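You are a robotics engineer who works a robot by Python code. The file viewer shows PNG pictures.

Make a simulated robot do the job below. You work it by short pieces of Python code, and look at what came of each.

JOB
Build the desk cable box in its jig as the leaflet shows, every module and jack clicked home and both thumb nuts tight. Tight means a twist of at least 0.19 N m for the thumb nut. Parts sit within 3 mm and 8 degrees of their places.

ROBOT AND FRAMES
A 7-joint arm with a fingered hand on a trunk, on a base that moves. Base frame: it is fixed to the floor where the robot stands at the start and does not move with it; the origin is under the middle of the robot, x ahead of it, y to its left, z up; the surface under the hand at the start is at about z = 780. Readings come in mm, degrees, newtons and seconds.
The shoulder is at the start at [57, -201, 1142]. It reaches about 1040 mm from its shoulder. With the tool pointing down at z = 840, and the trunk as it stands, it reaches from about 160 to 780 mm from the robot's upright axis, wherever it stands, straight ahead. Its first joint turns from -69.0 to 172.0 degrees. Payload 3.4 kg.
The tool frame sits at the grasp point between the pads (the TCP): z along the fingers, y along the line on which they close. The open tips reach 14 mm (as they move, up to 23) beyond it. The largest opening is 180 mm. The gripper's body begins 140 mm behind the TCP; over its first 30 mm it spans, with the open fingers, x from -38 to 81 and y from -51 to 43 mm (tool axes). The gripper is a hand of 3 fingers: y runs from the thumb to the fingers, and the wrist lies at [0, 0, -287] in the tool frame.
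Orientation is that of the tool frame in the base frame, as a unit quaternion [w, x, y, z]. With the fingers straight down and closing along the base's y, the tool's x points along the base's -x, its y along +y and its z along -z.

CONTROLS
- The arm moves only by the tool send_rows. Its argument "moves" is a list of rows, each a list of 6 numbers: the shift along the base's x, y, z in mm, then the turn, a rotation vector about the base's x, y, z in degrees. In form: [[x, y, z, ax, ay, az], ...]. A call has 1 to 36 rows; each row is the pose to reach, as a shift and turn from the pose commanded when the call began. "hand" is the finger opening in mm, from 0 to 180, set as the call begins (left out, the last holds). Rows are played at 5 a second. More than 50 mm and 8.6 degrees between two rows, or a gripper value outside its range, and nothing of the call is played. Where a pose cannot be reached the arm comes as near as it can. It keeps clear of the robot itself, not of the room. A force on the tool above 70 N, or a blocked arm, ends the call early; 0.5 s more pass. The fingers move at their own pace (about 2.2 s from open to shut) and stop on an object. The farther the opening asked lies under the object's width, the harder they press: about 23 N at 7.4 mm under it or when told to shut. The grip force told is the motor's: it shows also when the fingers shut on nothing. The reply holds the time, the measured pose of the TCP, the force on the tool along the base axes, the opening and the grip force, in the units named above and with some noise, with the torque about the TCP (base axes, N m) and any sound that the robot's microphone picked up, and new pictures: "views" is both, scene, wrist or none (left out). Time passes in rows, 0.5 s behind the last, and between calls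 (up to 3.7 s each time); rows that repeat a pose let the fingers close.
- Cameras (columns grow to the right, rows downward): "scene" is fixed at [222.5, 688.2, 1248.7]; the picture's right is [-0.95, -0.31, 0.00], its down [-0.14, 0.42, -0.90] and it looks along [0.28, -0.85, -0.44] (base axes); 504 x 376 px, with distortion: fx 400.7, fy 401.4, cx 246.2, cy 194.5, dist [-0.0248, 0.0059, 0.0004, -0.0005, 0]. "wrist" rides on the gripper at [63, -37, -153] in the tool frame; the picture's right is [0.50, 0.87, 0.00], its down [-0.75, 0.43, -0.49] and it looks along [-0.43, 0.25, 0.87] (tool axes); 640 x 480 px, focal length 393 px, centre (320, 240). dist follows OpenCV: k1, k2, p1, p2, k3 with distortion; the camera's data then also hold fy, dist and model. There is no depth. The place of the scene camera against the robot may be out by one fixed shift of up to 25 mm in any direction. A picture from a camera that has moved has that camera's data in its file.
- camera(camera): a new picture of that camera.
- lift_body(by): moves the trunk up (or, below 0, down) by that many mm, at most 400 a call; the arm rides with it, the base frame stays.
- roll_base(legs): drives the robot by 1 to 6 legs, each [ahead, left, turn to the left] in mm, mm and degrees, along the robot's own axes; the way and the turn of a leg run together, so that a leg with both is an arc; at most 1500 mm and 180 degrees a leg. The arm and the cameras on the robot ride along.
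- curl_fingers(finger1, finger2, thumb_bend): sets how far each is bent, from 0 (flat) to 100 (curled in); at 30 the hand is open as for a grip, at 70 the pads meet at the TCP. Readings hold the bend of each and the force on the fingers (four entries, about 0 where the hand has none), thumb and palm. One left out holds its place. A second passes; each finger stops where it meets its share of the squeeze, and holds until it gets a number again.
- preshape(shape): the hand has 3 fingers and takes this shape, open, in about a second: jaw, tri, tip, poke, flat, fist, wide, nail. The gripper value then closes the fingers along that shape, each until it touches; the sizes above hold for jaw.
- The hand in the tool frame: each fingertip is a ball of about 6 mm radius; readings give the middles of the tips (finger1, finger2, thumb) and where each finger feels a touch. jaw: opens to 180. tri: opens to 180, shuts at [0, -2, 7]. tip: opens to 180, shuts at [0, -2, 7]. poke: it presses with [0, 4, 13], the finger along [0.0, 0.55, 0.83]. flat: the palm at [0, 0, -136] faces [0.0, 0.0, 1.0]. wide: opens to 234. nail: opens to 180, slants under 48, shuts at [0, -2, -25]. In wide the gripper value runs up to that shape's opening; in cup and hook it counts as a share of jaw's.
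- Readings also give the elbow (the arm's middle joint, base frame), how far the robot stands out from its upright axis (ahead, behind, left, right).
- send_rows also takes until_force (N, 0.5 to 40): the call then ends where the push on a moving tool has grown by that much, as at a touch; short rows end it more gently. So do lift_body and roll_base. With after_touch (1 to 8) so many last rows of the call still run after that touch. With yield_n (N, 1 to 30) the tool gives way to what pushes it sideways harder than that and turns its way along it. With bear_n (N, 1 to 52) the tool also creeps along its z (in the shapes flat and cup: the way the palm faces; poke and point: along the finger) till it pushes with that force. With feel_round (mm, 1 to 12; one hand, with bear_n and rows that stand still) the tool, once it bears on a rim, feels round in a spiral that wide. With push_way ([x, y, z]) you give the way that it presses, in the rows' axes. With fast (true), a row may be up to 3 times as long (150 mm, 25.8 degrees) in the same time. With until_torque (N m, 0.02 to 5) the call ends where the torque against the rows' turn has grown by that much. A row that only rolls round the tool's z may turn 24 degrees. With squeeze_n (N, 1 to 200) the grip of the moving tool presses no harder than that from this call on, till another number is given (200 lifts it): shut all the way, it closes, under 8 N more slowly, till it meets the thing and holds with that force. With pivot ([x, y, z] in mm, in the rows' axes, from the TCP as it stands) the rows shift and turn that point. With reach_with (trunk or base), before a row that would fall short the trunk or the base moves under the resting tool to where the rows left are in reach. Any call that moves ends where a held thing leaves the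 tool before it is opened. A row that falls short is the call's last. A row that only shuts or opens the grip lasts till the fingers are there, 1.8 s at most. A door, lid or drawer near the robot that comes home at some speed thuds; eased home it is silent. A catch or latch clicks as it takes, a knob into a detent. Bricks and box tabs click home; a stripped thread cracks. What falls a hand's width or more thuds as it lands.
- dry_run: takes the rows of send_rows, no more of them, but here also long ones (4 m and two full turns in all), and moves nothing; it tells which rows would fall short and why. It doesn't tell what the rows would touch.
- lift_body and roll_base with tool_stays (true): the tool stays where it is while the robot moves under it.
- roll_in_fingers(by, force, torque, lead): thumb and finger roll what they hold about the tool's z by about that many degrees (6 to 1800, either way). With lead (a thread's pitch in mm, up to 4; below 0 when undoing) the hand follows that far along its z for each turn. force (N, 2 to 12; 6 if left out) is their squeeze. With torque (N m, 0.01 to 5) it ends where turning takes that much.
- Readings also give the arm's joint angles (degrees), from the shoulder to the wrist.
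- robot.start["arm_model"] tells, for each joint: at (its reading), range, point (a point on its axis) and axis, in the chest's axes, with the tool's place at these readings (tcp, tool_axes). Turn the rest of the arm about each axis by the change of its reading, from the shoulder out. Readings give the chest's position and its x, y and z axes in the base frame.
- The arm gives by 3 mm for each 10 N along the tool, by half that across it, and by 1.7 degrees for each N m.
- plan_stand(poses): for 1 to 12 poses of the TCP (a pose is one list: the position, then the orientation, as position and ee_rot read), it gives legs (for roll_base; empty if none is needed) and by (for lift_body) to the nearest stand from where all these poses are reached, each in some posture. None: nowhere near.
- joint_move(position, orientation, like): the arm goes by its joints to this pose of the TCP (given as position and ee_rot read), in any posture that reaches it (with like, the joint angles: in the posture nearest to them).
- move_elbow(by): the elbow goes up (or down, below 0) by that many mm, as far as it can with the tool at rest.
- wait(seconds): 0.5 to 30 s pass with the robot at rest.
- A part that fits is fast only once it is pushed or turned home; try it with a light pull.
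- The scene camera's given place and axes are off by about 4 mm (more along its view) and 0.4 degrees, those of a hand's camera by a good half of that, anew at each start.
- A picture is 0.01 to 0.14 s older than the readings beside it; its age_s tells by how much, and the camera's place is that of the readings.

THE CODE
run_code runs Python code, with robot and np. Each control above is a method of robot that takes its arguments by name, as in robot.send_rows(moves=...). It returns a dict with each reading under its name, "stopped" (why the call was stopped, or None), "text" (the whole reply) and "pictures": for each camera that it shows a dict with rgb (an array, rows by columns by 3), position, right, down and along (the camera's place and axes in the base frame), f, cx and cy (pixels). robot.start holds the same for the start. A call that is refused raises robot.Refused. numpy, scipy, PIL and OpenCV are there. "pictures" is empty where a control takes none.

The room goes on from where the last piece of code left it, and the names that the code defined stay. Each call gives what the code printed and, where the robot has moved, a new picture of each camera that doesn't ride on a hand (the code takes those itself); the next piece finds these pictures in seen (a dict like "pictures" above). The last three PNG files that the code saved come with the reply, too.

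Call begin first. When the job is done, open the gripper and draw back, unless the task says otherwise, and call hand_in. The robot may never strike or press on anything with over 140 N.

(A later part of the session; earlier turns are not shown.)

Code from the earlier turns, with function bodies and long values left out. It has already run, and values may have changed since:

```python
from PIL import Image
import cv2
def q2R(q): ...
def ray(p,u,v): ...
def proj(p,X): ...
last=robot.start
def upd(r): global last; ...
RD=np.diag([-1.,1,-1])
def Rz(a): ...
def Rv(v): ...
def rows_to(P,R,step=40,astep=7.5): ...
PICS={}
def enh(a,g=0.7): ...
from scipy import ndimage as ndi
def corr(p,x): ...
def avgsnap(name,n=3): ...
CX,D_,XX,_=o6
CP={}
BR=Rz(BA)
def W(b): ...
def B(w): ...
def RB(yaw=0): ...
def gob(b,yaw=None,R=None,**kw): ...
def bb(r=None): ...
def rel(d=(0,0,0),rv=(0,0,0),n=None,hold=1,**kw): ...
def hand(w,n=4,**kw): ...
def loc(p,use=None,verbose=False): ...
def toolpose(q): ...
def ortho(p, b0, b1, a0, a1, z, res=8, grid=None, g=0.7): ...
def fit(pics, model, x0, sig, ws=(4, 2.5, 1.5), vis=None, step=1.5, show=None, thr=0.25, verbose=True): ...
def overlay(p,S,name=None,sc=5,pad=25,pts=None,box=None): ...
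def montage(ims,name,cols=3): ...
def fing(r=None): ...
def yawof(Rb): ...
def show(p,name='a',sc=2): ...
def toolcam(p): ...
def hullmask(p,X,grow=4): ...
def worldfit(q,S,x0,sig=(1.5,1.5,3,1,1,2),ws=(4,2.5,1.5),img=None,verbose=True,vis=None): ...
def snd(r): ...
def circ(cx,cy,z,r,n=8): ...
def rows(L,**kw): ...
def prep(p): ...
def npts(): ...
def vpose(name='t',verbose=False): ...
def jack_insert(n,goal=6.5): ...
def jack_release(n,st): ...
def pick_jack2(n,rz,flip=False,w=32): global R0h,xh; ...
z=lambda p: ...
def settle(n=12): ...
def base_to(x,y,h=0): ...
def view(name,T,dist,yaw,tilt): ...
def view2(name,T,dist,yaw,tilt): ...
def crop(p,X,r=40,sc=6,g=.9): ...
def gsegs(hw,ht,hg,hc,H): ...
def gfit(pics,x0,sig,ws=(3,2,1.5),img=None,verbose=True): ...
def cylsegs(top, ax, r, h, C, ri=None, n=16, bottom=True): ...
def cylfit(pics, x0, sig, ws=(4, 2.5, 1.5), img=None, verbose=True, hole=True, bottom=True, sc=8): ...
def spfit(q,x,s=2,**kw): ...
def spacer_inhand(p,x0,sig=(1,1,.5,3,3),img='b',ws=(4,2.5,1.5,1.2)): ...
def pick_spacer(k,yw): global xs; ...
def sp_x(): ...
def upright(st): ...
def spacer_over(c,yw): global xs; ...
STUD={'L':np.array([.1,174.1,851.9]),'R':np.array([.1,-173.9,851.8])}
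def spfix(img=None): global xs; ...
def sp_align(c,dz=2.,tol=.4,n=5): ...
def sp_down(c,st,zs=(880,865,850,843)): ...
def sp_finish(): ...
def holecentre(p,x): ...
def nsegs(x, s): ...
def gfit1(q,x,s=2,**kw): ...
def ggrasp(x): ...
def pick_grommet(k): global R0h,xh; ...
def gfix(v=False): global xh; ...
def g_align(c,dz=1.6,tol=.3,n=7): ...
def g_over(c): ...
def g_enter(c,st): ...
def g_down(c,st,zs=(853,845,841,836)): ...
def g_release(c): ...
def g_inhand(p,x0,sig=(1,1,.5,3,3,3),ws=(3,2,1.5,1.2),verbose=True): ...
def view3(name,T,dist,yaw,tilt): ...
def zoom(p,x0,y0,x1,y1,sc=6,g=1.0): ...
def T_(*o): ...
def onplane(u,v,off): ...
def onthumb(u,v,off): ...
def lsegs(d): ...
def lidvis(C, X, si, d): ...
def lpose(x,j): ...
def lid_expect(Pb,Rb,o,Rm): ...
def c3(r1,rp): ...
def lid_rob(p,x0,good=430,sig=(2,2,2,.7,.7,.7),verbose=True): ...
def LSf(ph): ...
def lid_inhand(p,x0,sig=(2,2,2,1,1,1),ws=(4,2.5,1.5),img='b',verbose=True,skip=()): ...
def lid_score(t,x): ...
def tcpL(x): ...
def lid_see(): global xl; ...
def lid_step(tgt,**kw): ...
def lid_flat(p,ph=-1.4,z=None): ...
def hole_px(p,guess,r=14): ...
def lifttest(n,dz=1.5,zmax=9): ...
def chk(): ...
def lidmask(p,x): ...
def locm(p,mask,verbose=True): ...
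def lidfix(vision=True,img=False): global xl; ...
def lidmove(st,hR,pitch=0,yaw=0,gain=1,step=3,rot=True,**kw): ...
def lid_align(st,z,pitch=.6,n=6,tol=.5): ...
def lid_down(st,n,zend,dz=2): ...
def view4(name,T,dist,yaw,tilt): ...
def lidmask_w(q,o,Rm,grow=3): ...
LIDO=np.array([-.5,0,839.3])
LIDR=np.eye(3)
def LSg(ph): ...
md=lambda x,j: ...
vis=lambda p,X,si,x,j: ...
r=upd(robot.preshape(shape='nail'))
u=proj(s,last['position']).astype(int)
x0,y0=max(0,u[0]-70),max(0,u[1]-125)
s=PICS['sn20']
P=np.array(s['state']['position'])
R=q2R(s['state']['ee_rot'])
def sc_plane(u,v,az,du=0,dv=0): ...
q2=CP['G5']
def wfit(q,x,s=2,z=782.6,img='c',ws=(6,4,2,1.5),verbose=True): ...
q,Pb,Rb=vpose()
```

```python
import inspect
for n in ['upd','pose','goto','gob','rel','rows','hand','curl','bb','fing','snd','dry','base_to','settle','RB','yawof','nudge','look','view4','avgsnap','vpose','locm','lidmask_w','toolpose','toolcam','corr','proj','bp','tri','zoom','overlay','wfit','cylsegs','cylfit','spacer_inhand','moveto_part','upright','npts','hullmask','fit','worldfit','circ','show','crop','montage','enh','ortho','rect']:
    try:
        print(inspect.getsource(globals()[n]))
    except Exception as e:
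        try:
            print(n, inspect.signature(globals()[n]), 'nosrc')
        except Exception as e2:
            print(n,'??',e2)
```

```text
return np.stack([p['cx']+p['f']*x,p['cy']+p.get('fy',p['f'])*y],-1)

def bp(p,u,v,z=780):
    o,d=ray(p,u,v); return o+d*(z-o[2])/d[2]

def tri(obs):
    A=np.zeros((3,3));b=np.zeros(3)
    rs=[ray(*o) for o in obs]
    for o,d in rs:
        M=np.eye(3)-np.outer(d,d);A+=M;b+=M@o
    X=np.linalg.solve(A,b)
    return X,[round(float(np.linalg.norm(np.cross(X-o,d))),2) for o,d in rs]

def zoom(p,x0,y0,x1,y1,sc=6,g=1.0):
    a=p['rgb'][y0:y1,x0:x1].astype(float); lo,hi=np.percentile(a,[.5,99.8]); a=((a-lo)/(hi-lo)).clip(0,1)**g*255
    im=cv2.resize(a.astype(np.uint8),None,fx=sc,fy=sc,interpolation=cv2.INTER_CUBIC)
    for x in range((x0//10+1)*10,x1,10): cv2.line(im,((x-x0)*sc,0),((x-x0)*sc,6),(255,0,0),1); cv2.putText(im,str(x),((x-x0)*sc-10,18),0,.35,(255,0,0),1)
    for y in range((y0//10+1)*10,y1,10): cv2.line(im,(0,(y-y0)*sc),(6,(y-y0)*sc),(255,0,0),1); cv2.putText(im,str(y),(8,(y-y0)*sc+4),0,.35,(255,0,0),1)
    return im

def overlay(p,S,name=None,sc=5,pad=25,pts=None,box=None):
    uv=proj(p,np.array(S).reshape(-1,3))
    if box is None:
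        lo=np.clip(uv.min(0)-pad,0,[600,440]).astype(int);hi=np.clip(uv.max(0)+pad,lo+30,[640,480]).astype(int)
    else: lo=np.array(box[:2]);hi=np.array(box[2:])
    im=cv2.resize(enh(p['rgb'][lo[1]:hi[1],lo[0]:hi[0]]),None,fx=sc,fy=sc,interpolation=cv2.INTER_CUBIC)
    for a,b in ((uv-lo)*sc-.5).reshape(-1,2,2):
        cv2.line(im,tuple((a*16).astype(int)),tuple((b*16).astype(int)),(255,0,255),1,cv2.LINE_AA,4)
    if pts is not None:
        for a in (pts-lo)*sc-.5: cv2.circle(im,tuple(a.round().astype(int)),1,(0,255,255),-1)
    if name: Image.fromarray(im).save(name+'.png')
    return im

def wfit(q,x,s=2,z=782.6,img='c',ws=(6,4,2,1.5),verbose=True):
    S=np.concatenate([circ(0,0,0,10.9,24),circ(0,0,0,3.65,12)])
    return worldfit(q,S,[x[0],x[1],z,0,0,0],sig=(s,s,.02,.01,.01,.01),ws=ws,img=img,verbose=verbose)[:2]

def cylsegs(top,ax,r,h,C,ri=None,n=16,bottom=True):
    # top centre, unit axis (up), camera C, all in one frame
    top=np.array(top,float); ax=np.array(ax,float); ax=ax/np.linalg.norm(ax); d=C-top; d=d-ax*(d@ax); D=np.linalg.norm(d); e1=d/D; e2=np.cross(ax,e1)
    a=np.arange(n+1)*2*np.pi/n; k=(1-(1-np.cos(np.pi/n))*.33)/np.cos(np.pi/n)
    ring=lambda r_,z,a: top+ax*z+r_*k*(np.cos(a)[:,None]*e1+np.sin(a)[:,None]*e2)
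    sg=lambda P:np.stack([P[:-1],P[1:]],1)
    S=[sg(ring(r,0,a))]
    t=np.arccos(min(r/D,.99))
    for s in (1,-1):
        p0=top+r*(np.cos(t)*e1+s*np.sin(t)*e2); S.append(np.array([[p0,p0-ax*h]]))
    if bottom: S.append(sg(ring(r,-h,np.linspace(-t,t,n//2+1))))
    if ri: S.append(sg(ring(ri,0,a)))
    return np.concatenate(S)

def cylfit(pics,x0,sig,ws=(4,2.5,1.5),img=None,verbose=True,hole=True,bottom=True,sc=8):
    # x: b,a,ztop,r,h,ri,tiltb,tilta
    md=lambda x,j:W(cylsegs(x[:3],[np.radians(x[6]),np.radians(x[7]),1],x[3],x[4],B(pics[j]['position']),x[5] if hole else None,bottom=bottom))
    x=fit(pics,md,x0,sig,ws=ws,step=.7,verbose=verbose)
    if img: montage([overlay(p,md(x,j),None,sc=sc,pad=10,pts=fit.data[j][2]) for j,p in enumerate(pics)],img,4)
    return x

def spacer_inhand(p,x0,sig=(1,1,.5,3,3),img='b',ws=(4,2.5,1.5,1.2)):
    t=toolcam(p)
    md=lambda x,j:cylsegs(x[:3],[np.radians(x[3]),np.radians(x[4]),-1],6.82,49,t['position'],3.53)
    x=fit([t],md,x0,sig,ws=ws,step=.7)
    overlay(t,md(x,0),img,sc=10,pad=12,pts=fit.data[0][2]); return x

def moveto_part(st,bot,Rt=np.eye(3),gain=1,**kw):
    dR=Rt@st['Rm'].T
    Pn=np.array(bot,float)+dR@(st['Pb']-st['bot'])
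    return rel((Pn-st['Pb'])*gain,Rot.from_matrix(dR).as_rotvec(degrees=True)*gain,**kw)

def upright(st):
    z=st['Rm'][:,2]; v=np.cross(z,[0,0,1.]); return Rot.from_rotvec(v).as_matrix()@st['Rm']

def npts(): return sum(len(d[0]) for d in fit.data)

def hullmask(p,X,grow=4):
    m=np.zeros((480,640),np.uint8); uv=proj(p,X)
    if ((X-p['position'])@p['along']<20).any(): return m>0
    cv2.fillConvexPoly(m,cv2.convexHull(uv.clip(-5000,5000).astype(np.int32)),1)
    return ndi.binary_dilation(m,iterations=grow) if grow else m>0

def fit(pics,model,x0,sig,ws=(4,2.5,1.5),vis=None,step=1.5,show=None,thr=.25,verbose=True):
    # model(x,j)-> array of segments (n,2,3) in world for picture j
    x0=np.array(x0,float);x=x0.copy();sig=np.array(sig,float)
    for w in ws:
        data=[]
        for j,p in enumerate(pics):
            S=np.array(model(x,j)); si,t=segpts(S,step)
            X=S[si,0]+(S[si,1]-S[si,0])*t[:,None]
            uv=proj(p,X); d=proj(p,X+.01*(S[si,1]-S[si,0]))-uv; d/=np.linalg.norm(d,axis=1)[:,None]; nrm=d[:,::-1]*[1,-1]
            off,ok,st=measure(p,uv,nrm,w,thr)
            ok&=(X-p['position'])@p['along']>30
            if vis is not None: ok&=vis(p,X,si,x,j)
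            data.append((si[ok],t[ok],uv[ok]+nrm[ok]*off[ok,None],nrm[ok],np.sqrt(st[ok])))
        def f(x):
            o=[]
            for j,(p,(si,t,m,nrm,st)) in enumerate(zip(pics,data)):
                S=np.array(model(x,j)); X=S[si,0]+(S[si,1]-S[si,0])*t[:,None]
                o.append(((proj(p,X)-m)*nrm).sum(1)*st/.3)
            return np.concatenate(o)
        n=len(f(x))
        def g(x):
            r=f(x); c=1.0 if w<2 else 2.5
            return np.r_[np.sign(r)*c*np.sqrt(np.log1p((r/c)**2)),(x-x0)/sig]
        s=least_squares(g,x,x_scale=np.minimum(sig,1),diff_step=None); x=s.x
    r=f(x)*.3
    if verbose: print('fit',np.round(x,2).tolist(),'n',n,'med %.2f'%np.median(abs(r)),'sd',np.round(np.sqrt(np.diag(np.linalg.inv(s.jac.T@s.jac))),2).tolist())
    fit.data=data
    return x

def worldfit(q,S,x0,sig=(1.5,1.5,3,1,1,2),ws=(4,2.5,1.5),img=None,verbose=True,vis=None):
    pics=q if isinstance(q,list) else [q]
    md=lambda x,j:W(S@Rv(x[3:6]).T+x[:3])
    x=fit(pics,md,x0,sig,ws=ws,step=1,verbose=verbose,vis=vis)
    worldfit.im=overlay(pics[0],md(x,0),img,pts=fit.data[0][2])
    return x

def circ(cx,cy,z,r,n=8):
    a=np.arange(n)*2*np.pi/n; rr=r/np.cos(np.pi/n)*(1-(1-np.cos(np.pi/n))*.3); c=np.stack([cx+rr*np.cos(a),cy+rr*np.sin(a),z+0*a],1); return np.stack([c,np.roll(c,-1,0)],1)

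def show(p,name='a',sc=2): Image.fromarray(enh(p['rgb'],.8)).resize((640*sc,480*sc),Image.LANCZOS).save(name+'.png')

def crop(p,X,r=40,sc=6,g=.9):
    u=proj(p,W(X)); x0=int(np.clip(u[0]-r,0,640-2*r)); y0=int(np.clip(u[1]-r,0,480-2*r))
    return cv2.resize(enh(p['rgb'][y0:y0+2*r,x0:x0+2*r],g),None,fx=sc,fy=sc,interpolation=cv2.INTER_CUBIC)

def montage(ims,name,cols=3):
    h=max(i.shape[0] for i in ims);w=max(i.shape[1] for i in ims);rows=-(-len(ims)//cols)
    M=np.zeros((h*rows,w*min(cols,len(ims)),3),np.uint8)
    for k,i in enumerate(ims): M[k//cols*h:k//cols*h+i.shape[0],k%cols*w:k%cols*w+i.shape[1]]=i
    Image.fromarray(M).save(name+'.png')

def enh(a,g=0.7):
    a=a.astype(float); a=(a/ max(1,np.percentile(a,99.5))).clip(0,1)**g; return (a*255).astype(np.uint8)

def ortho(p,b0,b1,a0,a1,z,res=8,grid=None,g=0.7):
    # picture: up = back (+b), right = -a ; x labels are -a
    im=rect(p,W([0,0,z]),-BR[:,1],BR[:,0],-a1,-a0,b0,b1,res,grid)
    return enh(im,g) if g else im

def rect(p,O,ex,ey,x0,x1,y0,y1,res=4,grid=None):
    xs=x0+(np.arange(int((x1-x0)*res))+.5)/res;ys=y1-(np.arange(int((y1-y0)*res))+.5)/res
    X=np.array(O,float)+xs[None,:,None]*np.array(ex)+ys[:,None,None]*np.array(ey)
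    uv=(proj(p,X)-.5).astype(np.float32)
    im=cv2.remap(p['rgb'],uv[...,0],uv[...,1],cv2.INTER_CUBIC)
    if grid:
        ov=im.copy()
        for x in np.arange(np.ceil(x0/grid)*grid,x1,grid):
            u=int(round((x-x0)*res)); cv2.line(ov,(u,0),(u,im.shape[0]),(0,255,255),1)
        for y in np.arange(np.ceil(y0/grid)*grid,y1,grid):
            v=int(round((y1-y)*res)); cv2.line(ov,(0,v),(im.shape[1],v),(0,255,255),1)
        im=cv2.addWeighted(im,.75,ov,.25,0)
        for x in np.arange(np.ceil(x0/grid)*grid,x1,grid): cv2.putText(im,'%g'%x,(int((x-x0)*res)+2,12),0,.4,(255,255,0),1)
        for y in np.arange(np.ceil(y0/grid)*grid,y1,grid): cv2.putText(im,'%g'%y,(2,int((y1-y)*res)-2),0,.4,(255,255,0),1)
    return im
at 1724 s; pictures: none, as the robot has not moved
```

```python
gob([176.5,120.4,769],80,step=12); bb()
q,Pb,Rb=vpose('w1a'); print(Pb,yawof(Rb),np.degrees(Rb[:2,2]))
x=wfit(q,[176.5,120.4]); show(q,'a')
tp=np.array(last['fingertips']); print(Pb+tp@Rb.T)
```

```text
time_s: 1724.1
position: [612.9, -192.0, 802.6]
ee_rot: [0.001, -0.596, 0.803, -0.002]
force: [0.3, -0.1, 0.2]
torque: [0.0, 0.01, -0.02]
gripper_width: 31.8
grasp_force: 0.1
shape: nail
bend: [68.0, 68.0, 48.0]
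finger forces: [0.0, 0.1, 0.1, 0.0, 0.1, 0.0]
fingertips: [[19.4, 11.2, -24.6], [-20.2, 10.6, -24.9], [-0.3, -21.5, -24.4]]
joint angles: [-65.4, 146.8, 50.5, 84.8, -70.7, 63.4, 58.5]
elbow: [388.9, -429.6, 1243.2]
out of reach, approached as far as the arm can: row 1 (row 1: joint 1, 2 at its end (1 is at the shoulder); short by 13.0 mm and 0.0 degrees)
joints allow a turn about the tool's z of: [110.0, -230.0]
trunk travel left (down, up): [-266.0, 276.0]
robot x, y, heading: [10.8, -36.9, -0.1]
stands out: [701.0, 286.0, 269.0, 483.0]
chest position: [50.8, -43.1, 1155.8]
chest axes: [[0.9937, 0.0002, -0.1119], [0.0002, 1.0, 0.0039], [0.1119, -0.0039, 0.9937]]
Traceback (most recent call last):
  File "code195", line 1, in <module>
    gob([176.5,120.4,769],80,step=12); bb()
    ~~~^^^^^^^^^^^^^^^^^^^^^^^^^^^^^^
  File "code31", line 6, in gob
    return goto(W(b),R,**kw)
  File "code85", line 13, in goto
    if e>tol or er>3: print(r['text']); raise Exception('fell short %.1f mm %.1f deg'%(e,er))
                                        ^^^^^^^^^^^^^^^^^^^^^^^^^^^^^^^^^^^^^^^^^^^^^^^^^^^^^
Exception: fell short 33.6 mm 0.3 deg
at 1724 s; pictures: scene
```

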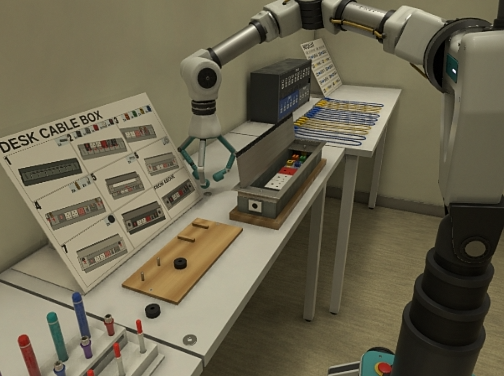

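```python
gob([160,100,900],80); gob([150,40,985],80); bb()
base_to(10,50,0)
print(last['joint angles'])
d=robot.dry_run(moves=rows_to(W([176.5,120.4,760]),RB(80))); print(d['text'])
```

```text
B [153.   38.5 984.6] yaw 80.1 lean [-0.1  0.1] F [0.1 0.7 0.3] T [0.01, 0.01, 0.04] w 31.8 g 0.0 ff [0.1, 0.1, 0.1, 0.1, 0.0, 0.0] | stop: None []
base [16.5, 44.1, -0.2] None [143.3 118.9 988.3] 9
[-48.9, 134.2, 53.7, 90.1, -66.4, 81.6, 51.7]
every row is in reach
fingertips at the last pose, as now bent (base frame): [[598.0, -207.0, 785.0], [609.0, -169.0, 785.0], [635.0, -198.0, 785.0]]
at 1740 s; pictures: scene
```

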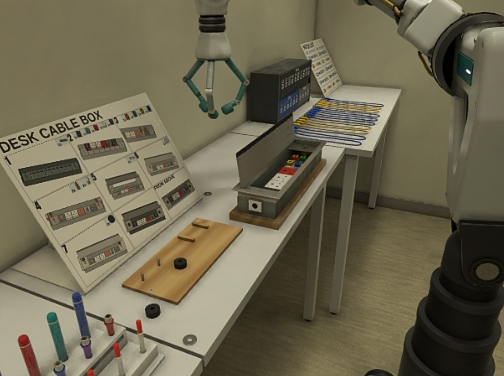

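```python
gob([176.5,120.4,900],80); gob([176.5,120.4,800],80,step=25); gob([176.5,120.4,770],80,step=10); bb()
q,Pb,Rb=vpose('w1a'); print(Pb,yawof(Rb),np.degrees(Rb[:2,2]))
x=wfit(q,[176.5,120.4],s=3); show(q,'a')
tp=np.array(last['fingertips']); print(Pb+tp@Rb.T)
```

```text
B [176.7 119.4 772. ] yaw 80.0 lean [-0.1  0.1] F [-0.4  0.6  0.2] T [-0.02, -0.01, -0.03] w 31.9 g 0.0 ff [0.0, 0.1, 0.1, 0.0, 0.0, 0.0] | stop: None []
[176.5 119.2 770.8] 79.89359214922759 [-0.1 -0.1]
fit [176.75, 119.65, 782.6, -0.0, -0.0, 0.0] n 72 med 0.26 sd [0.03, 0.03, 0.02, 0.01, 0.01, 0.01]
[[162.1 102.1 795.5]
 [169.7 141.  795.7]
 [197.8 115.8 795.2]]
at 1744 s; pictures: scene, c.png, a.png
```

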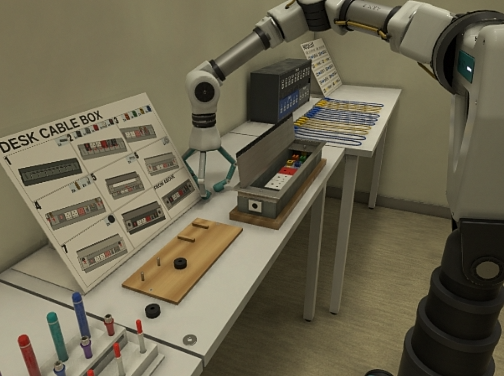

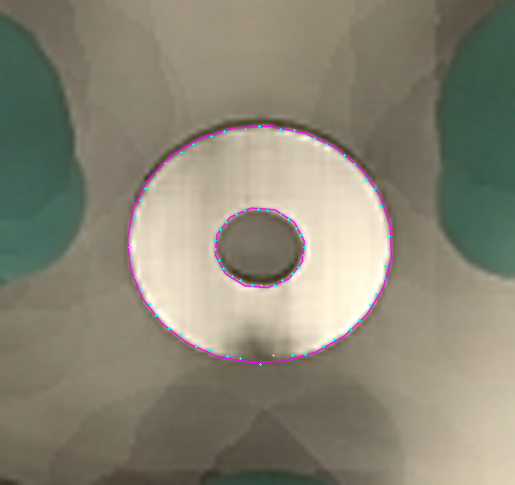

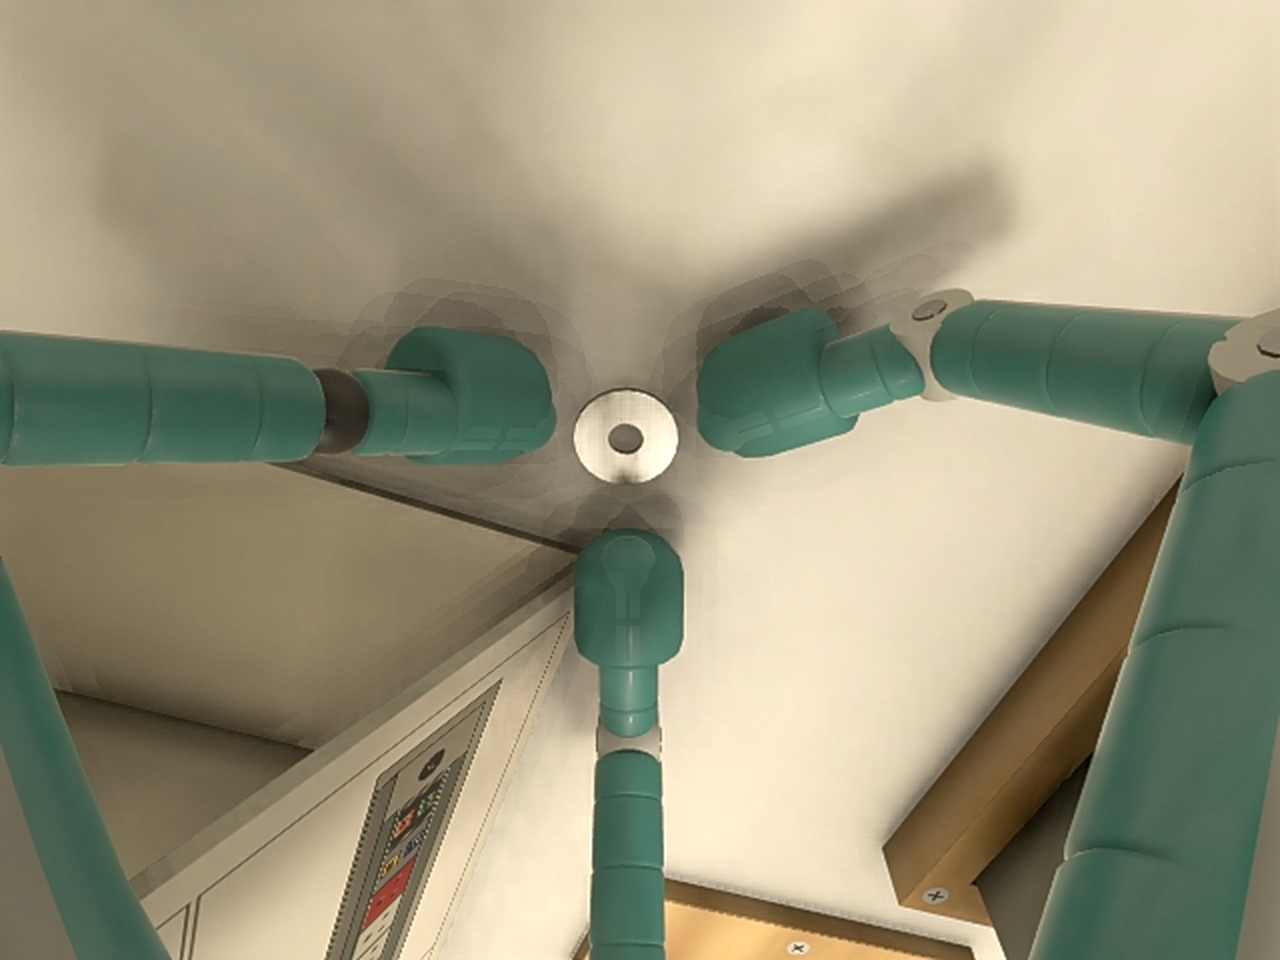

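```python
rel([0.2,0.4,-4],n=2,hold=2); bb()
r=rows([[0,0,0]]*8,bear_n=3); bb(); fing(); print(snd(r))
r=rows([[0,0,0]]*8,bear_n=3,hand=0,squeeze_n=5); bb(); fing(); print(snd(r))
p=avgsnap('w1b'); show(p,'a')
```

```text
B [176.5 119.7 766.2] yaw 80.0 lean [-0.1 -0.1] F [ 0.3  0.5 -0.7] T [-0.02, 0.01, -0.02] w 31.9 g 0.0 ff [0.0, 0.1, 0.0, 0.0, 0.0, 0.0] | stop: None []
B [176.4 119.8 762. ] yaw 79.9 lean [ 0.2 -0.2] F [-0.1  0.3  3.7] T [0.0, -0.09, -0.05] w 31.8 g 0.0 ff [0.1, 0.0, 0.0, 0.0, 3.8, 0.0] | stop: None []
  tips [[19.4, 11.2, -24.6], [-20.2, 10.6, -24.9], [1.0, -21.0, -24.9]] touch [None, None, [0.3, -21.0, -17.6]] ff [0.1, 0.0, 0.0, 0.0, 3.8, 0.0] g 0.0
[]
B [175.9 119.9 761.7] yaw 80.0 lean [0. 0.] F [0.2 1.  3.5] T [-0.02, -0.02, 0.03] w 15.0 g 5.2 ff [4.8, 4.6, 0.0, 0.1, 6.3, 0.0] | stop: None []
  tips [[13.3, 6.7, -24.0], [-11.7, 6.8, -24.5], [-0.2, -12.0, -25.5]] touch [[10.7, 2.4, -19.3], [-8.6, 6.1, -18.7], [1.6, -10.8, -18.8]] ff [4.8, 4.6, 0.0, 0.1, 6.3, 0.0] g 5.2
[]
at 1750 s; pictures: scene, a.png
```

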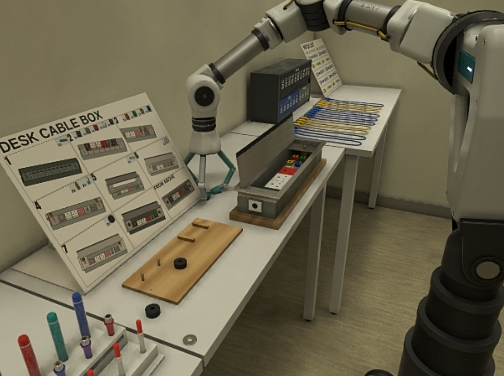

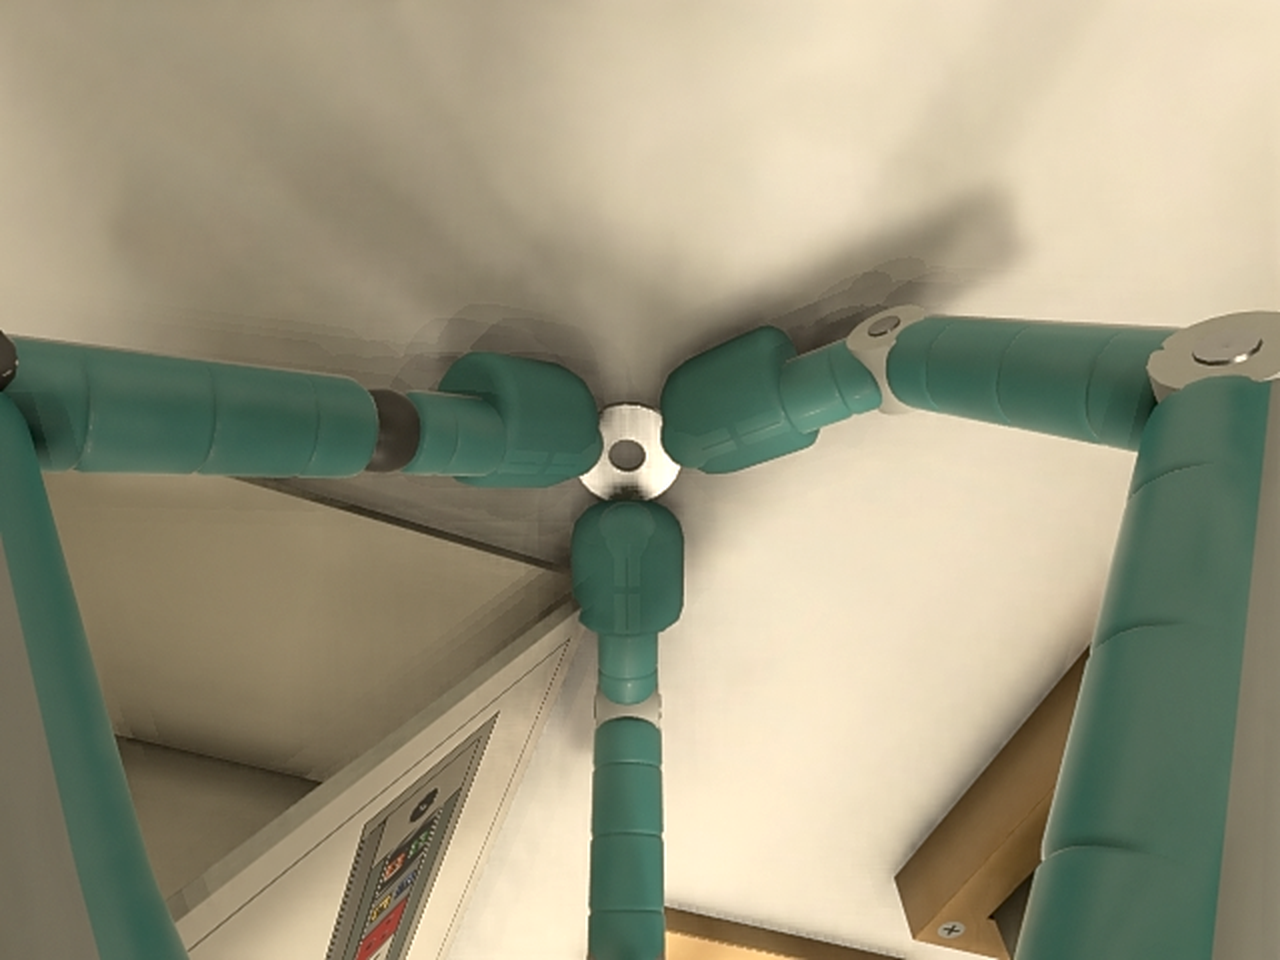

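```python
rows([[0,0,4],[0,0,10],[0,0,16],[0,0,16],[0,0,16]]); bb(); fing()
def washer_inhand(p,x0,sig=(1.5,1.5,1.5,6,6),img='b',ws=(4,2.5,1.5,1.2),verbose=True):
    t=prep(toolcam(p))
    t['mask']=ndi.binary_dilation(t['mask'],iterations=1)
    S=np.concatenate([circ(0,0,0,10.9,24),circ(0,0,0,3.65,12)])
    md=lambda x,j:S@Rv([x[3],x[4],0]).T+x[:3]
    x=fit([t],md,x0,sig,ws=ws,step=.6,verbose=verbose)
    overlay(t,md(x,0),img,sc=10,pad=12,pts=fit.data[0][2]); return x
p=avgsnap('w1c'); show(p,'a'); xw=washer_inhand(p,[0,0,-20.5,0,0])
```

```text
B [176.8 119.1 777.1] yaw 80.0 lean [-0.1 -0.1] F [ 1.1  0.1 -0.1] T [0.03, -0.03, -0.01] w 14.9 g 4.8 ff [4.4, 4.2, 0.0, 0.0, 3.7, 0.1] | stop: None []
  tips [[13.3, 6.7, -24.0], [-13.5, 6.6, -24.6], [-0.2, -12.0, -25.5]] touch [[10.3, 1.4, -18.7], [-8.3, 4.9, -18.7], [1.2, -10.8, -18.8]] ff [4.4, 4.2, 0.0, 0.0, 3.7, 0.1] g 4.8
fit [-0.05, 0.04, -19.76, -1.08, 1.55] n 41 med 0.09 sd [0.4, 0.22, 0.85, 0.94, 0.94]
at 1751 s; pictures: scene, a.png, b.png
```

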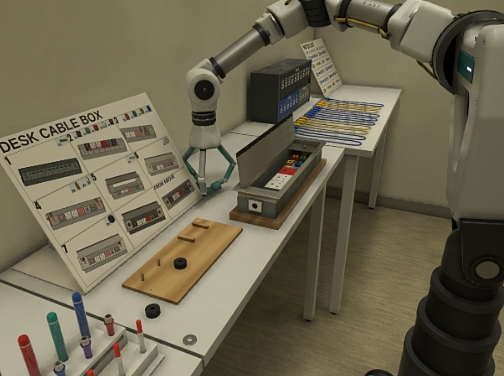

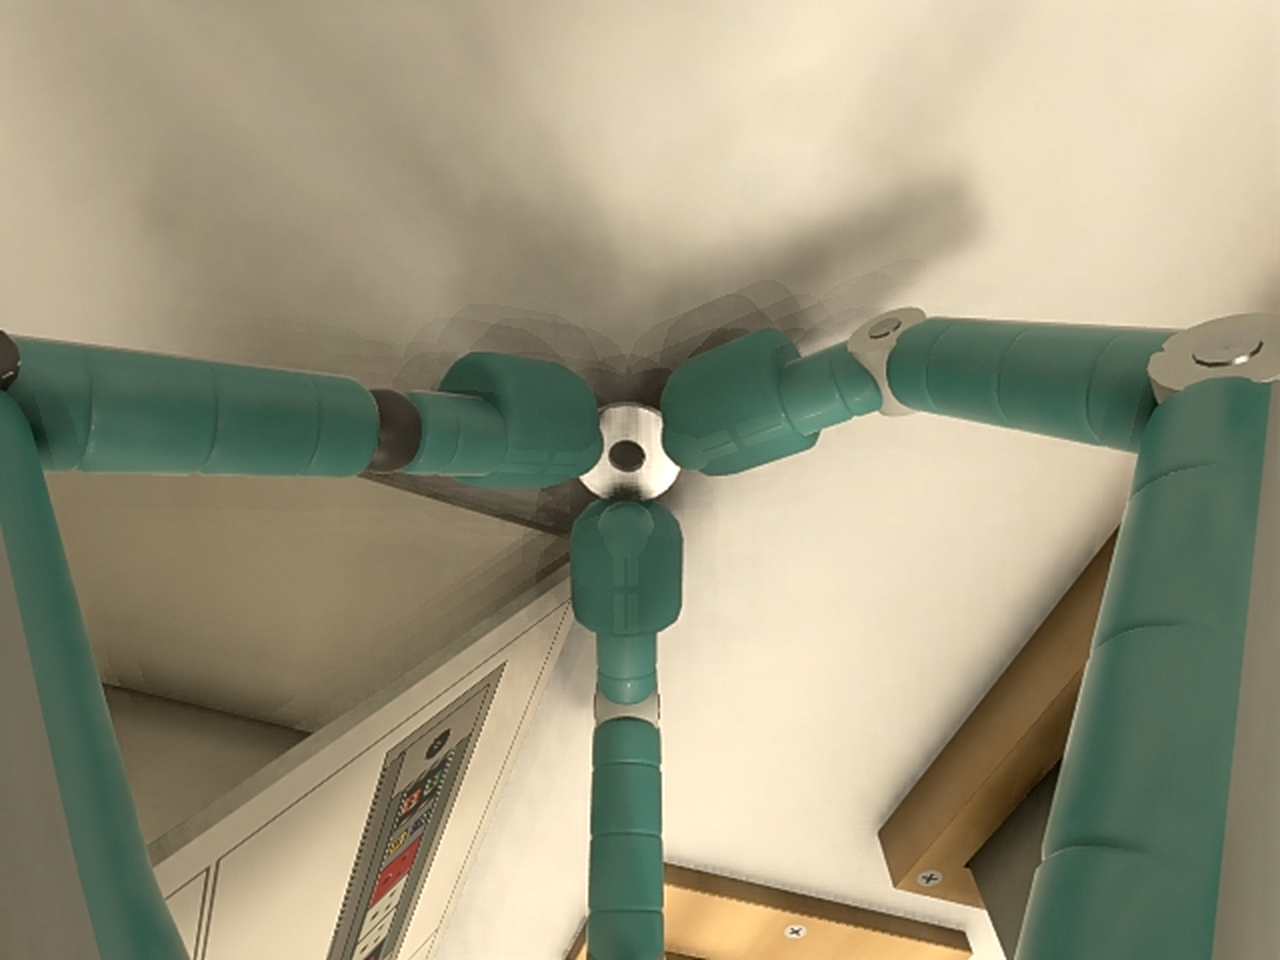

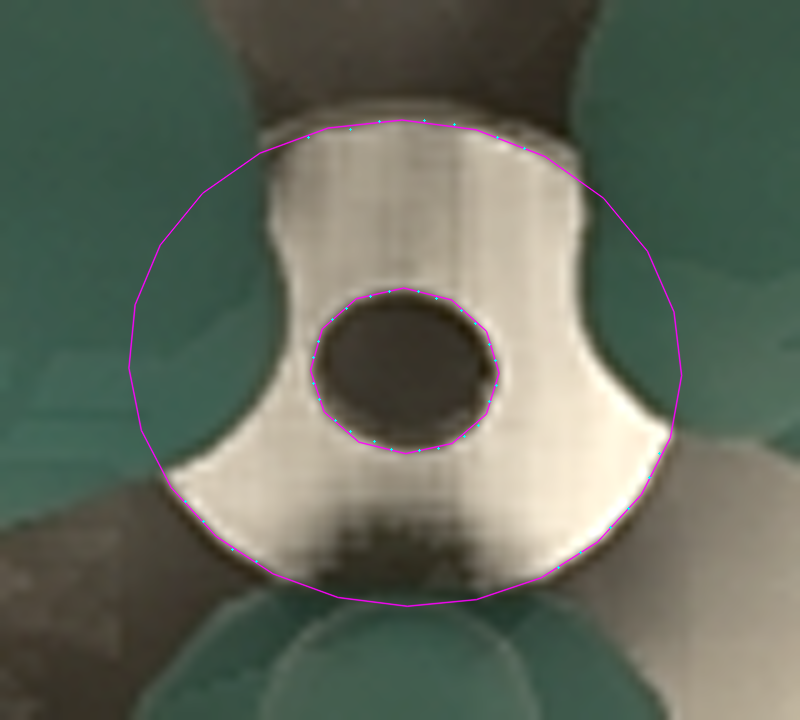

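```python
rows([[0,0,8*i] for i in range(1,9)]); gob([165,100,965],80,step=20); bb(); print(last['joint angles'])
# clearance model
def lidcloud():
    P=[]
    for b in np.arange(-58.3,58.4,1.5):
        for a in np.r_[np.arange(-215.6,-202.3,1.5),-202.4,np.arange(202.4,215.7,1.5)]: P.append([b,a,20.3])
    for a in np.arange(-215,215.1,1.5):
        for b in np.r_[np.arange(-58.3,-45,1.5),-45,np.arange(45,58.4,1.5)]: P.append([b,a,20.3])
    P=np.array(P); F=[]
    for a in np.arange(-200,200.1,2):
        for t in np.linspace(0,1,43):
            F.append([39+9*t,a,19+84*t]); F.append([42+15*t,a,19+84*t])
    PL=[[b,s*a,3.3] for b in np.arange(-45,45.1,2) for a in np.arange(150,202,2) for s in (1,-1)]
    o=np.array([-1.07,-.86,838.7]); return P+o,np.array(F)+o,np.array(PL)+o
from scipy.spatial import cKDTree
KT=[cKDTree(x) for x in lidcloud()]
def linkpts(chain):
    X=[];Rr=[]
    for (p0,r0),(p1,r1) in zip(chain[:-1],chain[1:]):
        for t in np.linspace(0,1,14): X.append(np.array(p0)*(1-t)+np.array(p1)*t); Rr.append(r0*(1-t)+r1*t)
    return np.array(X),np.array(Rr)
def handmodel(fch,tch):
    o=[]
    for ang,ch in ((30,fch),(150,fch),(-90,tch)):
        c,s=np.cos(np.radians(ang)),np.sin(np.radians(ang))
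        o.append(linkpts([((r*c,r*s,z),rr) for r,z,rr in ch]))
    return o
HN=handmodel([(15,-24.5,6),(50,-34,8),(74,-82,10),(35,-140,11)],[(12,-25.5,6),(42,-48,8),(82,-84,10),(35,-140,11)])
def clear(H,P,R):
    return np.array([[ (k.query(X@R.T+P)[0]-r).min() for k in KT] for X,r in H])
def tiltR(yaw,tb,ta): return Rv([-ta,tb,0])@Rz(yaw)@RD   # hand's top leans toward +b by tb, +a by ta
for side in 'RL':
    S=np.array(STUD[side]); res=[]
    for yaw in range(0,360,3):
        best=None
        for tb in range(-12,13,3):
            for ta in range(-12,13,3):
                if np.hypot(tb,ta)>13: continue
                R=tiltR(yaw,tb,ta); P=np.array([S[0],S[1],848.5])-R@[0,0,-19.8]
                c=clear(HN,P,R); m=min(c[:,0].min(),c[:,1].min()-2,c[:,2].min()+1)
                if best is None or m>best[0]: best=(round(m,1),yaw,tb,ta,c.min(0).round(1).tolist())
        res.append(best)
    print(side); [print(' ',r) for r in res if r[0]>-2.5]
```

```text
B [165.9  98.7 964.1] yaw 80.0 lean [0. 0.] F [0.5 0.7 0.5] T [-0.02, 0.01, -0.01] w 14.2 g 5.4 ff [4.7, 4.3, 0.0, 0.0, 5.1, 0.1] | stop: None []
[-44.1, 137.8, 40.3, 86.8, -59.4, 74.0, 44.3]
R
  (np.float64(-2.3), 36, 3, 3, [-2.3, -0.3, 4.2])
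  (np.float64(-1.4), 39, 6, -6, [-1.4, 0.6, 4.4])
  (np.float64(-0.5), 42, 6, -3, [-0.5, 2.1, 4.9])
  (np.float64(-1.3), 45, 6, -6, [-1.2, 0.7, 4.4])
  (np.float64(-0.9), 267, -9, 9, [-0.9, 2.1, 4.1])
  (np.float64(-0.4), 270, -9, 9, [-0.4, 5.2, 4.2])
  (np.float64(0.0), 273, -9, 9, [0.0, 8.4, 4.1])
  (np.float64(0.6), 276, -9, 9, [0.6, 8.7, 3.9])
  (np.float64(1.2), 279, -9, 9, [1.2, 6.1, 3.8])
  (np.float64(1.6), 282, -9, 9, [1.8, 3.6, 3.6])
  (np.float64(0.5), 285, -12, 3, [0.5, 2.8, 3.8])
  (np.float64(-1.3), 288, -12, 0, [-0.1, 0.7, 3.7])
L
  (np.float64(-2.2), 132, 6, 6, [-1.2, -0.2, 4.4])
  (np.float64(-0.8), 135, 6, 3, [-0.5, 1.2, 4.9])
  (np.float64(0.1), 138, 6, 0, [0.1, 2.5, 4.7])
  (np.float64(-1.5), 141, 6, 3, [-0.9, 0.5, 4.9])
  (np.float64(-2.3), 144, 3, -3, [-2.3, -0.3, 4.2])
  (np.float64(-1.9), 249, -12, 3, [-1.5, 0.1, 3.5])
  (np.float64(-0.4), 252, -12, -3, [0.5, 1.6, 3.9])
  (np.float64(0.2), 255, -9, -9, [1.5, 2.2, 3.4])
  (np.float64(0.8), 258, -9, -9, [0.8, 4.8, 3.6])
  (np.float64(0.2), 261, -9, -9, [0.2, 7.4, 3.8])
  (np.float64(-0.3), 264, -9, -9, [-0.3, 9.9, 3.9])
  (np.float64(-0.8), 267, -3, -12, [-0.8, 1.4, 2.7])
  (np.float64(-1.4), 270, -9, -9, [-1.4, 5.2, 4.2])
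  (np.float64(-1.8), 273, -9, -9, [-1.8, 2.1, 4.1])
at 1755 s; pictures: scene
```

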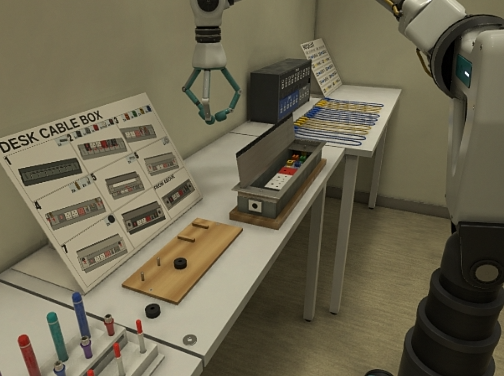

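```python
HO=handmodel([(20,-24.5,6),(54,-35,8),(76,-83,10),(35,-140,11)],[(17,-25.5,6),(46,-49,8),(84,-85,10),(35,-140,11)])
def bestpose(side,yaws,zw=849.3,rng=9):
    S=np.array(STUD[side]); res=[]
    for yaw in yaws:
        for tb in np.arange(-rng,rng+.1,1.5):
            for ta in np.arange(-rng,rng+.1,1.5):
                R=tiltR(yaw,tb,ta); P=np.array([S[0],S[1],zw])-R@[0,0,-19.8]
                c=np.minimum(clear(HN,P,R),clear(HO,P,R)); m=min(c[:,0].min(),c[:,1].min()-2,c[:,2].min()+1)
                res.append((round(float(m),2),int(yaw),float(tb),float(ta),c[:,:2].round(1).tolist()))
    res.sort(reverse=True); return res
for r in bestpose('R',range(38,50,2))[:8]: print(r)
for r in bestpose('L',range(130,144,2))[:8]: print(r)
R=tiltR(43,6,-3)
for z in (849.3,860,880,900,930,960,985):
    P=np.array([.1,-173.9,z])-R@[0,0,-19.8]; print(z,clear(HN,P,R).min(0).round(1))
print(robot.dry_run(moves=rows_to(W([.1,-173.9,829]),BR@R))['text'])
```

```text
(-0.33, 42, 6.0, -1.5, [[0.4, 46.0], [18.0, 3.5], [0.3, 1.7]])
(-0.48, 40, 4.5, 1.5, [[-0.5, 46.2], [16.1, 2.4], [1.9, 2.3]])
(-0.5, 42, 6.0, -3.0, [[0.1, 46.0], [18.3, 3.6], [-0.5, 2.2]])
(-0.58, 42, 4.5, 0.0, [[-0.6, 46.2], [18.2, 5.1], [1.5, 1.8]])
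(-0.66, 40, 4.5, 0.0, [[-0.7, 46.3], [16.4, 2.5], [1.2, 3.3]])
(-0.81, 42, 7.5, -1.5, [[1.6, 45.8], [17.4, 1.8], [-0.2, 1.2]])
(-0.83, 42, 6.0, 0.0, [[0.6, 46.0], [17.6, 3.4], [1.0, 1.2]])
(-0.84, 42, 4.5, -1.5, [[-0.8, 46.2], [18.5, 5.2], [0.7, 2.2]])
(-0.2, 138, 6.0, 0.0, [[17.6, 3.4], [0.6, 46.0], [-0.2, 2.6]])
(-0.28, 140, 4.5, -3.0, [[15.8, 2.3], [-0.3, 46.2], [1.3, 2.1]])
(-0.37, 138, 4.5, -1.5, [[17.9, 4.9], [-0.4, 46.1], [0.9, 2.5]])
(-0.48, 140, 4.5, -1.5, [[16.1, 2.4], [-0.5, 46.2], [0.6, 4.0]])
(-0.48, 136, 6.0, 1.5, [[19.8, 6.0], [0.4, 45.9], [-0.5, 1.6]])
(-0.49, 136, 4.5, 0.0, [[20.0, 7.6], [-0.5, 46.0], [0.7, 1.6]])
(-0.55, 138, 6.0, -1.5, [[17.4, 3.3], [0.9, 46.0], [0.5, 1.5]])
(-0.57, 138, 7.5, 0.0, [[17.1, 1.7], [1.9, 45.8], [-0.6, 2.1]])
849.3 [0.3 1.4 5.7]
860 [10.2  2.2 16.4]
880 [26.5  3.8 36.4]
900 [43.7  5.2 56.4]
930 [72.  12.1 86.4]
960 [101.3  34.8 116.4]
985 [125.9  55.  141.4]
every row is in reach
fingertips at the last pose, as now bent (base frame): [[391.0, -464.0, 855.0], [411.0, -451.0, 855.0], [413.0, -474.0, 853.0]]
at 1755 s; pictures: scene
```

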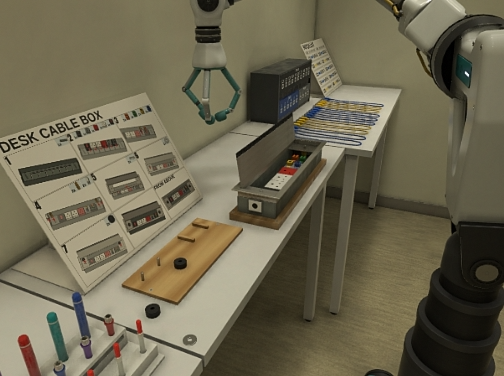

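```python
gob([-10,-60,965],60,step=25); gob([-10,-174,965],42,step=25); bb()
RW=tiltR(42,6,-1.5)
def wpose(side,zw,R,off=(0,0)): S=STUD[side]; return np.array([S[0]+off[0],S[1]+off[1],zw])-R@[0,0,-19.8]
gob(wpose('R',940,RW,(-8,0)),R=BR@RW,step=15); gob(wpose('R',890,RW,(-6,0)),R=BR@RW,step=15); bb(); fing()
p=avgsnap('w1d'); show(p,'a'); xw=washer_inhand(p,xw)
```

```text
B [ -10.  -173.6  965. ] yaw 42.1 lean [0.4 0. ] F [ 0.5 -0.4 -0.2] T [0.0, -0.02, 0.04] w 13.8 g 5.2 ff [4.7, 3.3, 0.0, 0.0, 5.2, 0.0] | stop: None []
B [  -8.6 -172.5  870.6] yaw 42.1 lean [-6.   1.6] F [-0.3  0.6  0.3] T [-0.03, 0.03, -0.01] w 14.5 g 4.8 ff [3.2, 3.8, 0.1, 0.1, 4.0, 0.0] | stop: None []
  tips [[12.1, 6.8, -24.7], [-12.7, 6.4, -24.2], [-0.4, -12.4, -25.8]] touch [[11.4, 1.4, -19.6], [-9.7, 6.3, -18.7], [1.7, -11.4, -18.6]] ff [3.2, 3.8, 0.1, 0.1, 4.0, 0.0] g 4.8
fit [-0.44, -0.16, -19.85, -1.96, 1.01] n 34 med 0.16 sd [0.49, 0.28, 1.06, 1.15, 1.2]
at 1763 s; pictures: scene, a.png, b.png
```

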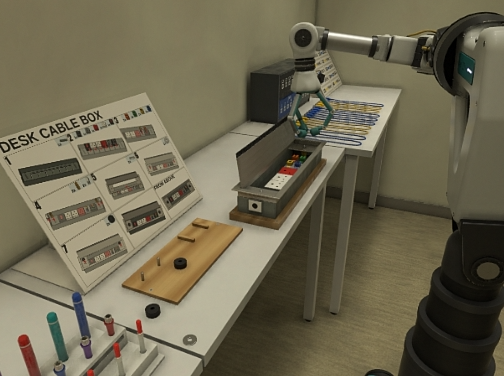

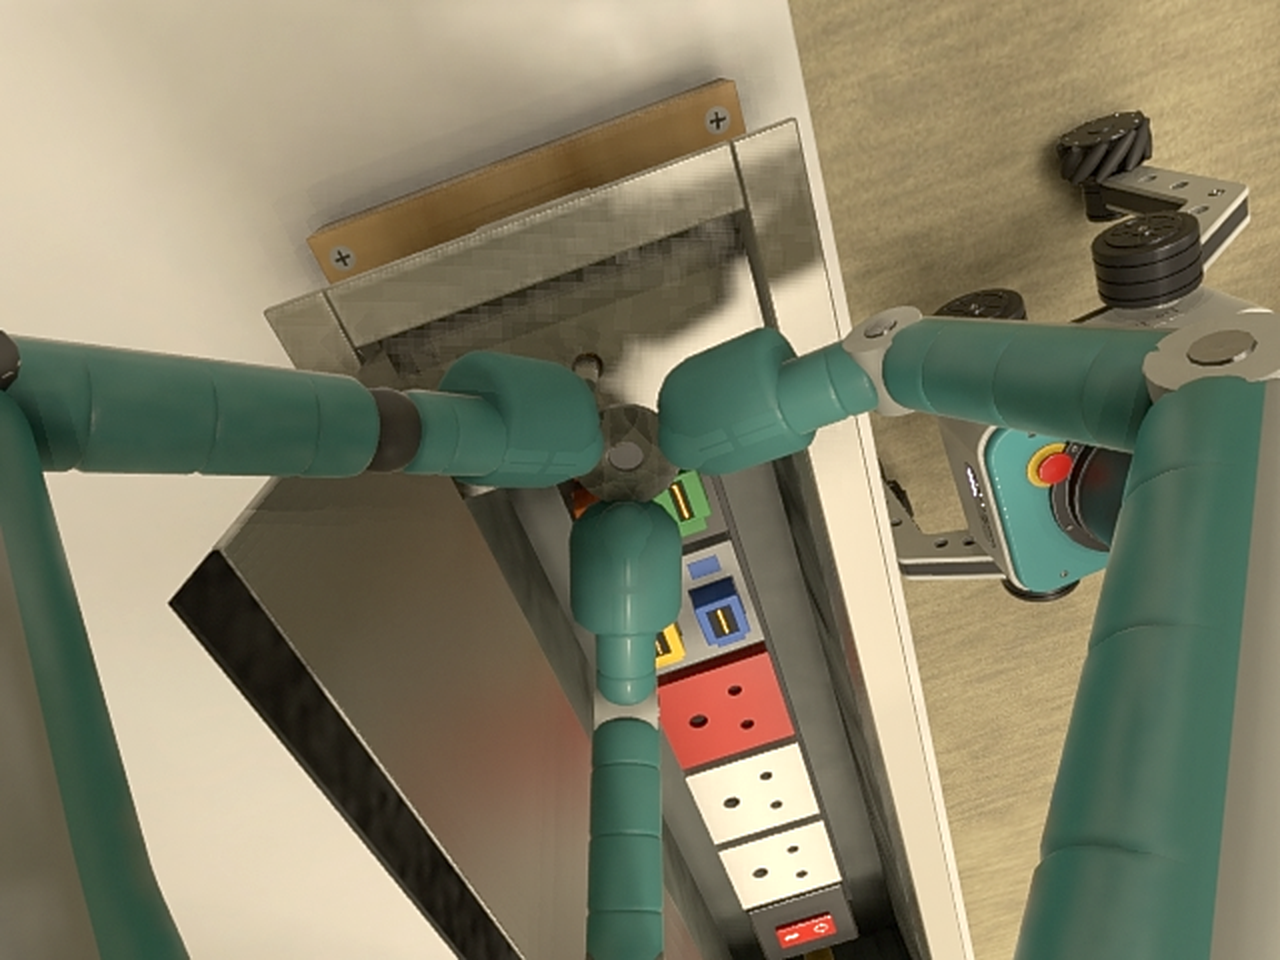

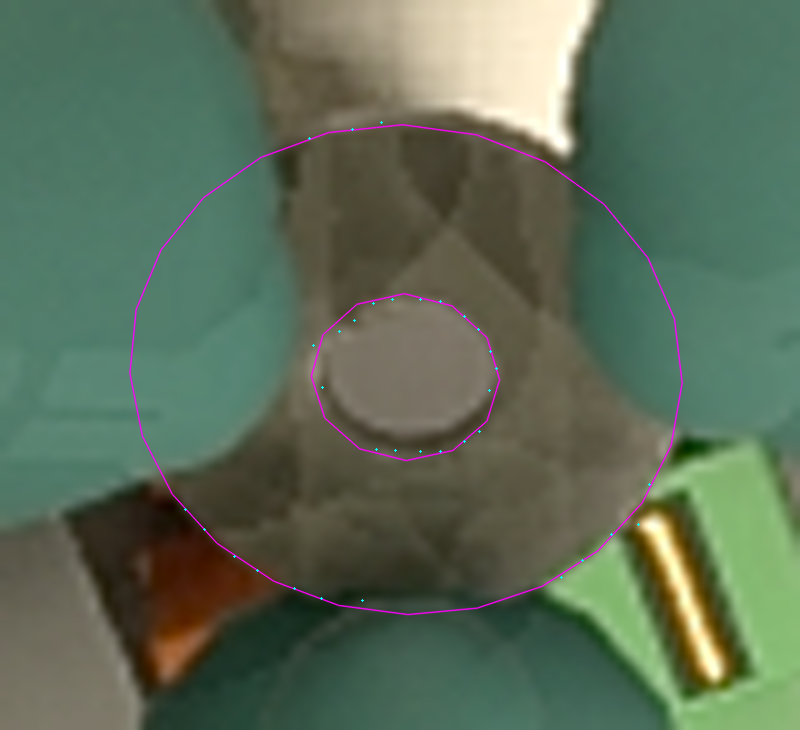

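```python
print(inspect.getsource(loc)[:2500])
def wstate(name,xw=None,side='R',img='b'):
    p=avgsnap(name); pc=corr(p,CX)
    held=hullmask(toolcam(p),np.array([[13*np.cos(a),13*np.sin(a),z] for a in np.arange(0,6.3,.4) for z in (-21,-17)]),3)
    q=locm(p,lidmask_w(pc,LIDO,LIDR)|held); q['state']=p['state']; CP[name]=q
    P,R=toolpose(q); Pb=B(P); Rb=BR.T@R
    q2=loc(p,verbose=True); P2,R2=toolpose(q2)
    c=np.array(xw[:3]); print('tool',Pb,'washer(mod)',Pb+Rb@c,' (screws)',B(P2)+BR.T@R2@c,' (kin)',B(p['state']['position'])+BR.T@q2R(p['state']['ee_rot'])@c)
    S=W(cylsegs(np.array(STUD[side])-[0,0,1],[0,0,1],3,9,B(q['position']),None)); S=np.concatenate([S,W(circ(*STUD[side],2.05,12))])
    u=proj(q,W(STUD[side])).astype(int)
    overlay(q,S,img,sc=12,box=(u[0]-35,u[1]-35,u[0]+35,u[1]+35))
    return dict(q=q,Pb=Pb,Rb=Rb,w=Pb+Rb@c,w2=B(P2)+BR.T@R2@c)
st=wstate('w1e',[-.05,.04,-19.8])
```

```text
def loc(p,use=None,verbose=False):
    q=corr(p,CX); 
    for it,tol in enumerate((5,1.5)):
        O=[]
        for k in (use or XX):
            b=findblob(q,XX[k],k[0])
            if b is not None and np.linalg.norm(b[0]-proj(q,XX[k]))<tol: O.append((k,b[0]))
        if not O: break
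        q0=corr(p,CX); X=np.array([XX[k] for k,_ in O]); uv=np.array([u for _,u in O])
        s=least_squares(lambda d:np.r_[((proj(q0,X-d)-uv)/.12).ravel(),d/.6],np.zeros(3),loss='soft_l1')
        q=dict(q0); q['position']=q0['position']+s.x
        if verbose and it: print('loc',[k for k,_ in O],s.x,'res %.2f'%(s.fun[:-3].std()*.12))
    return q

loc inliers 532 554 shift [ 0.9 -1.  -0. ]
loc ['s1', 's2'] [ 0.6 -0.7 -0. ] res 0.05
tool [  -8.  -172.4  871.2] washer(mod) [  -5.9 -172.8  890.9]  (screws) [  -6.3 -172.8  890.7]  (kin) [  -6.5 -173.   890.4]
at 1764 s; pictures: scene, b.png
```

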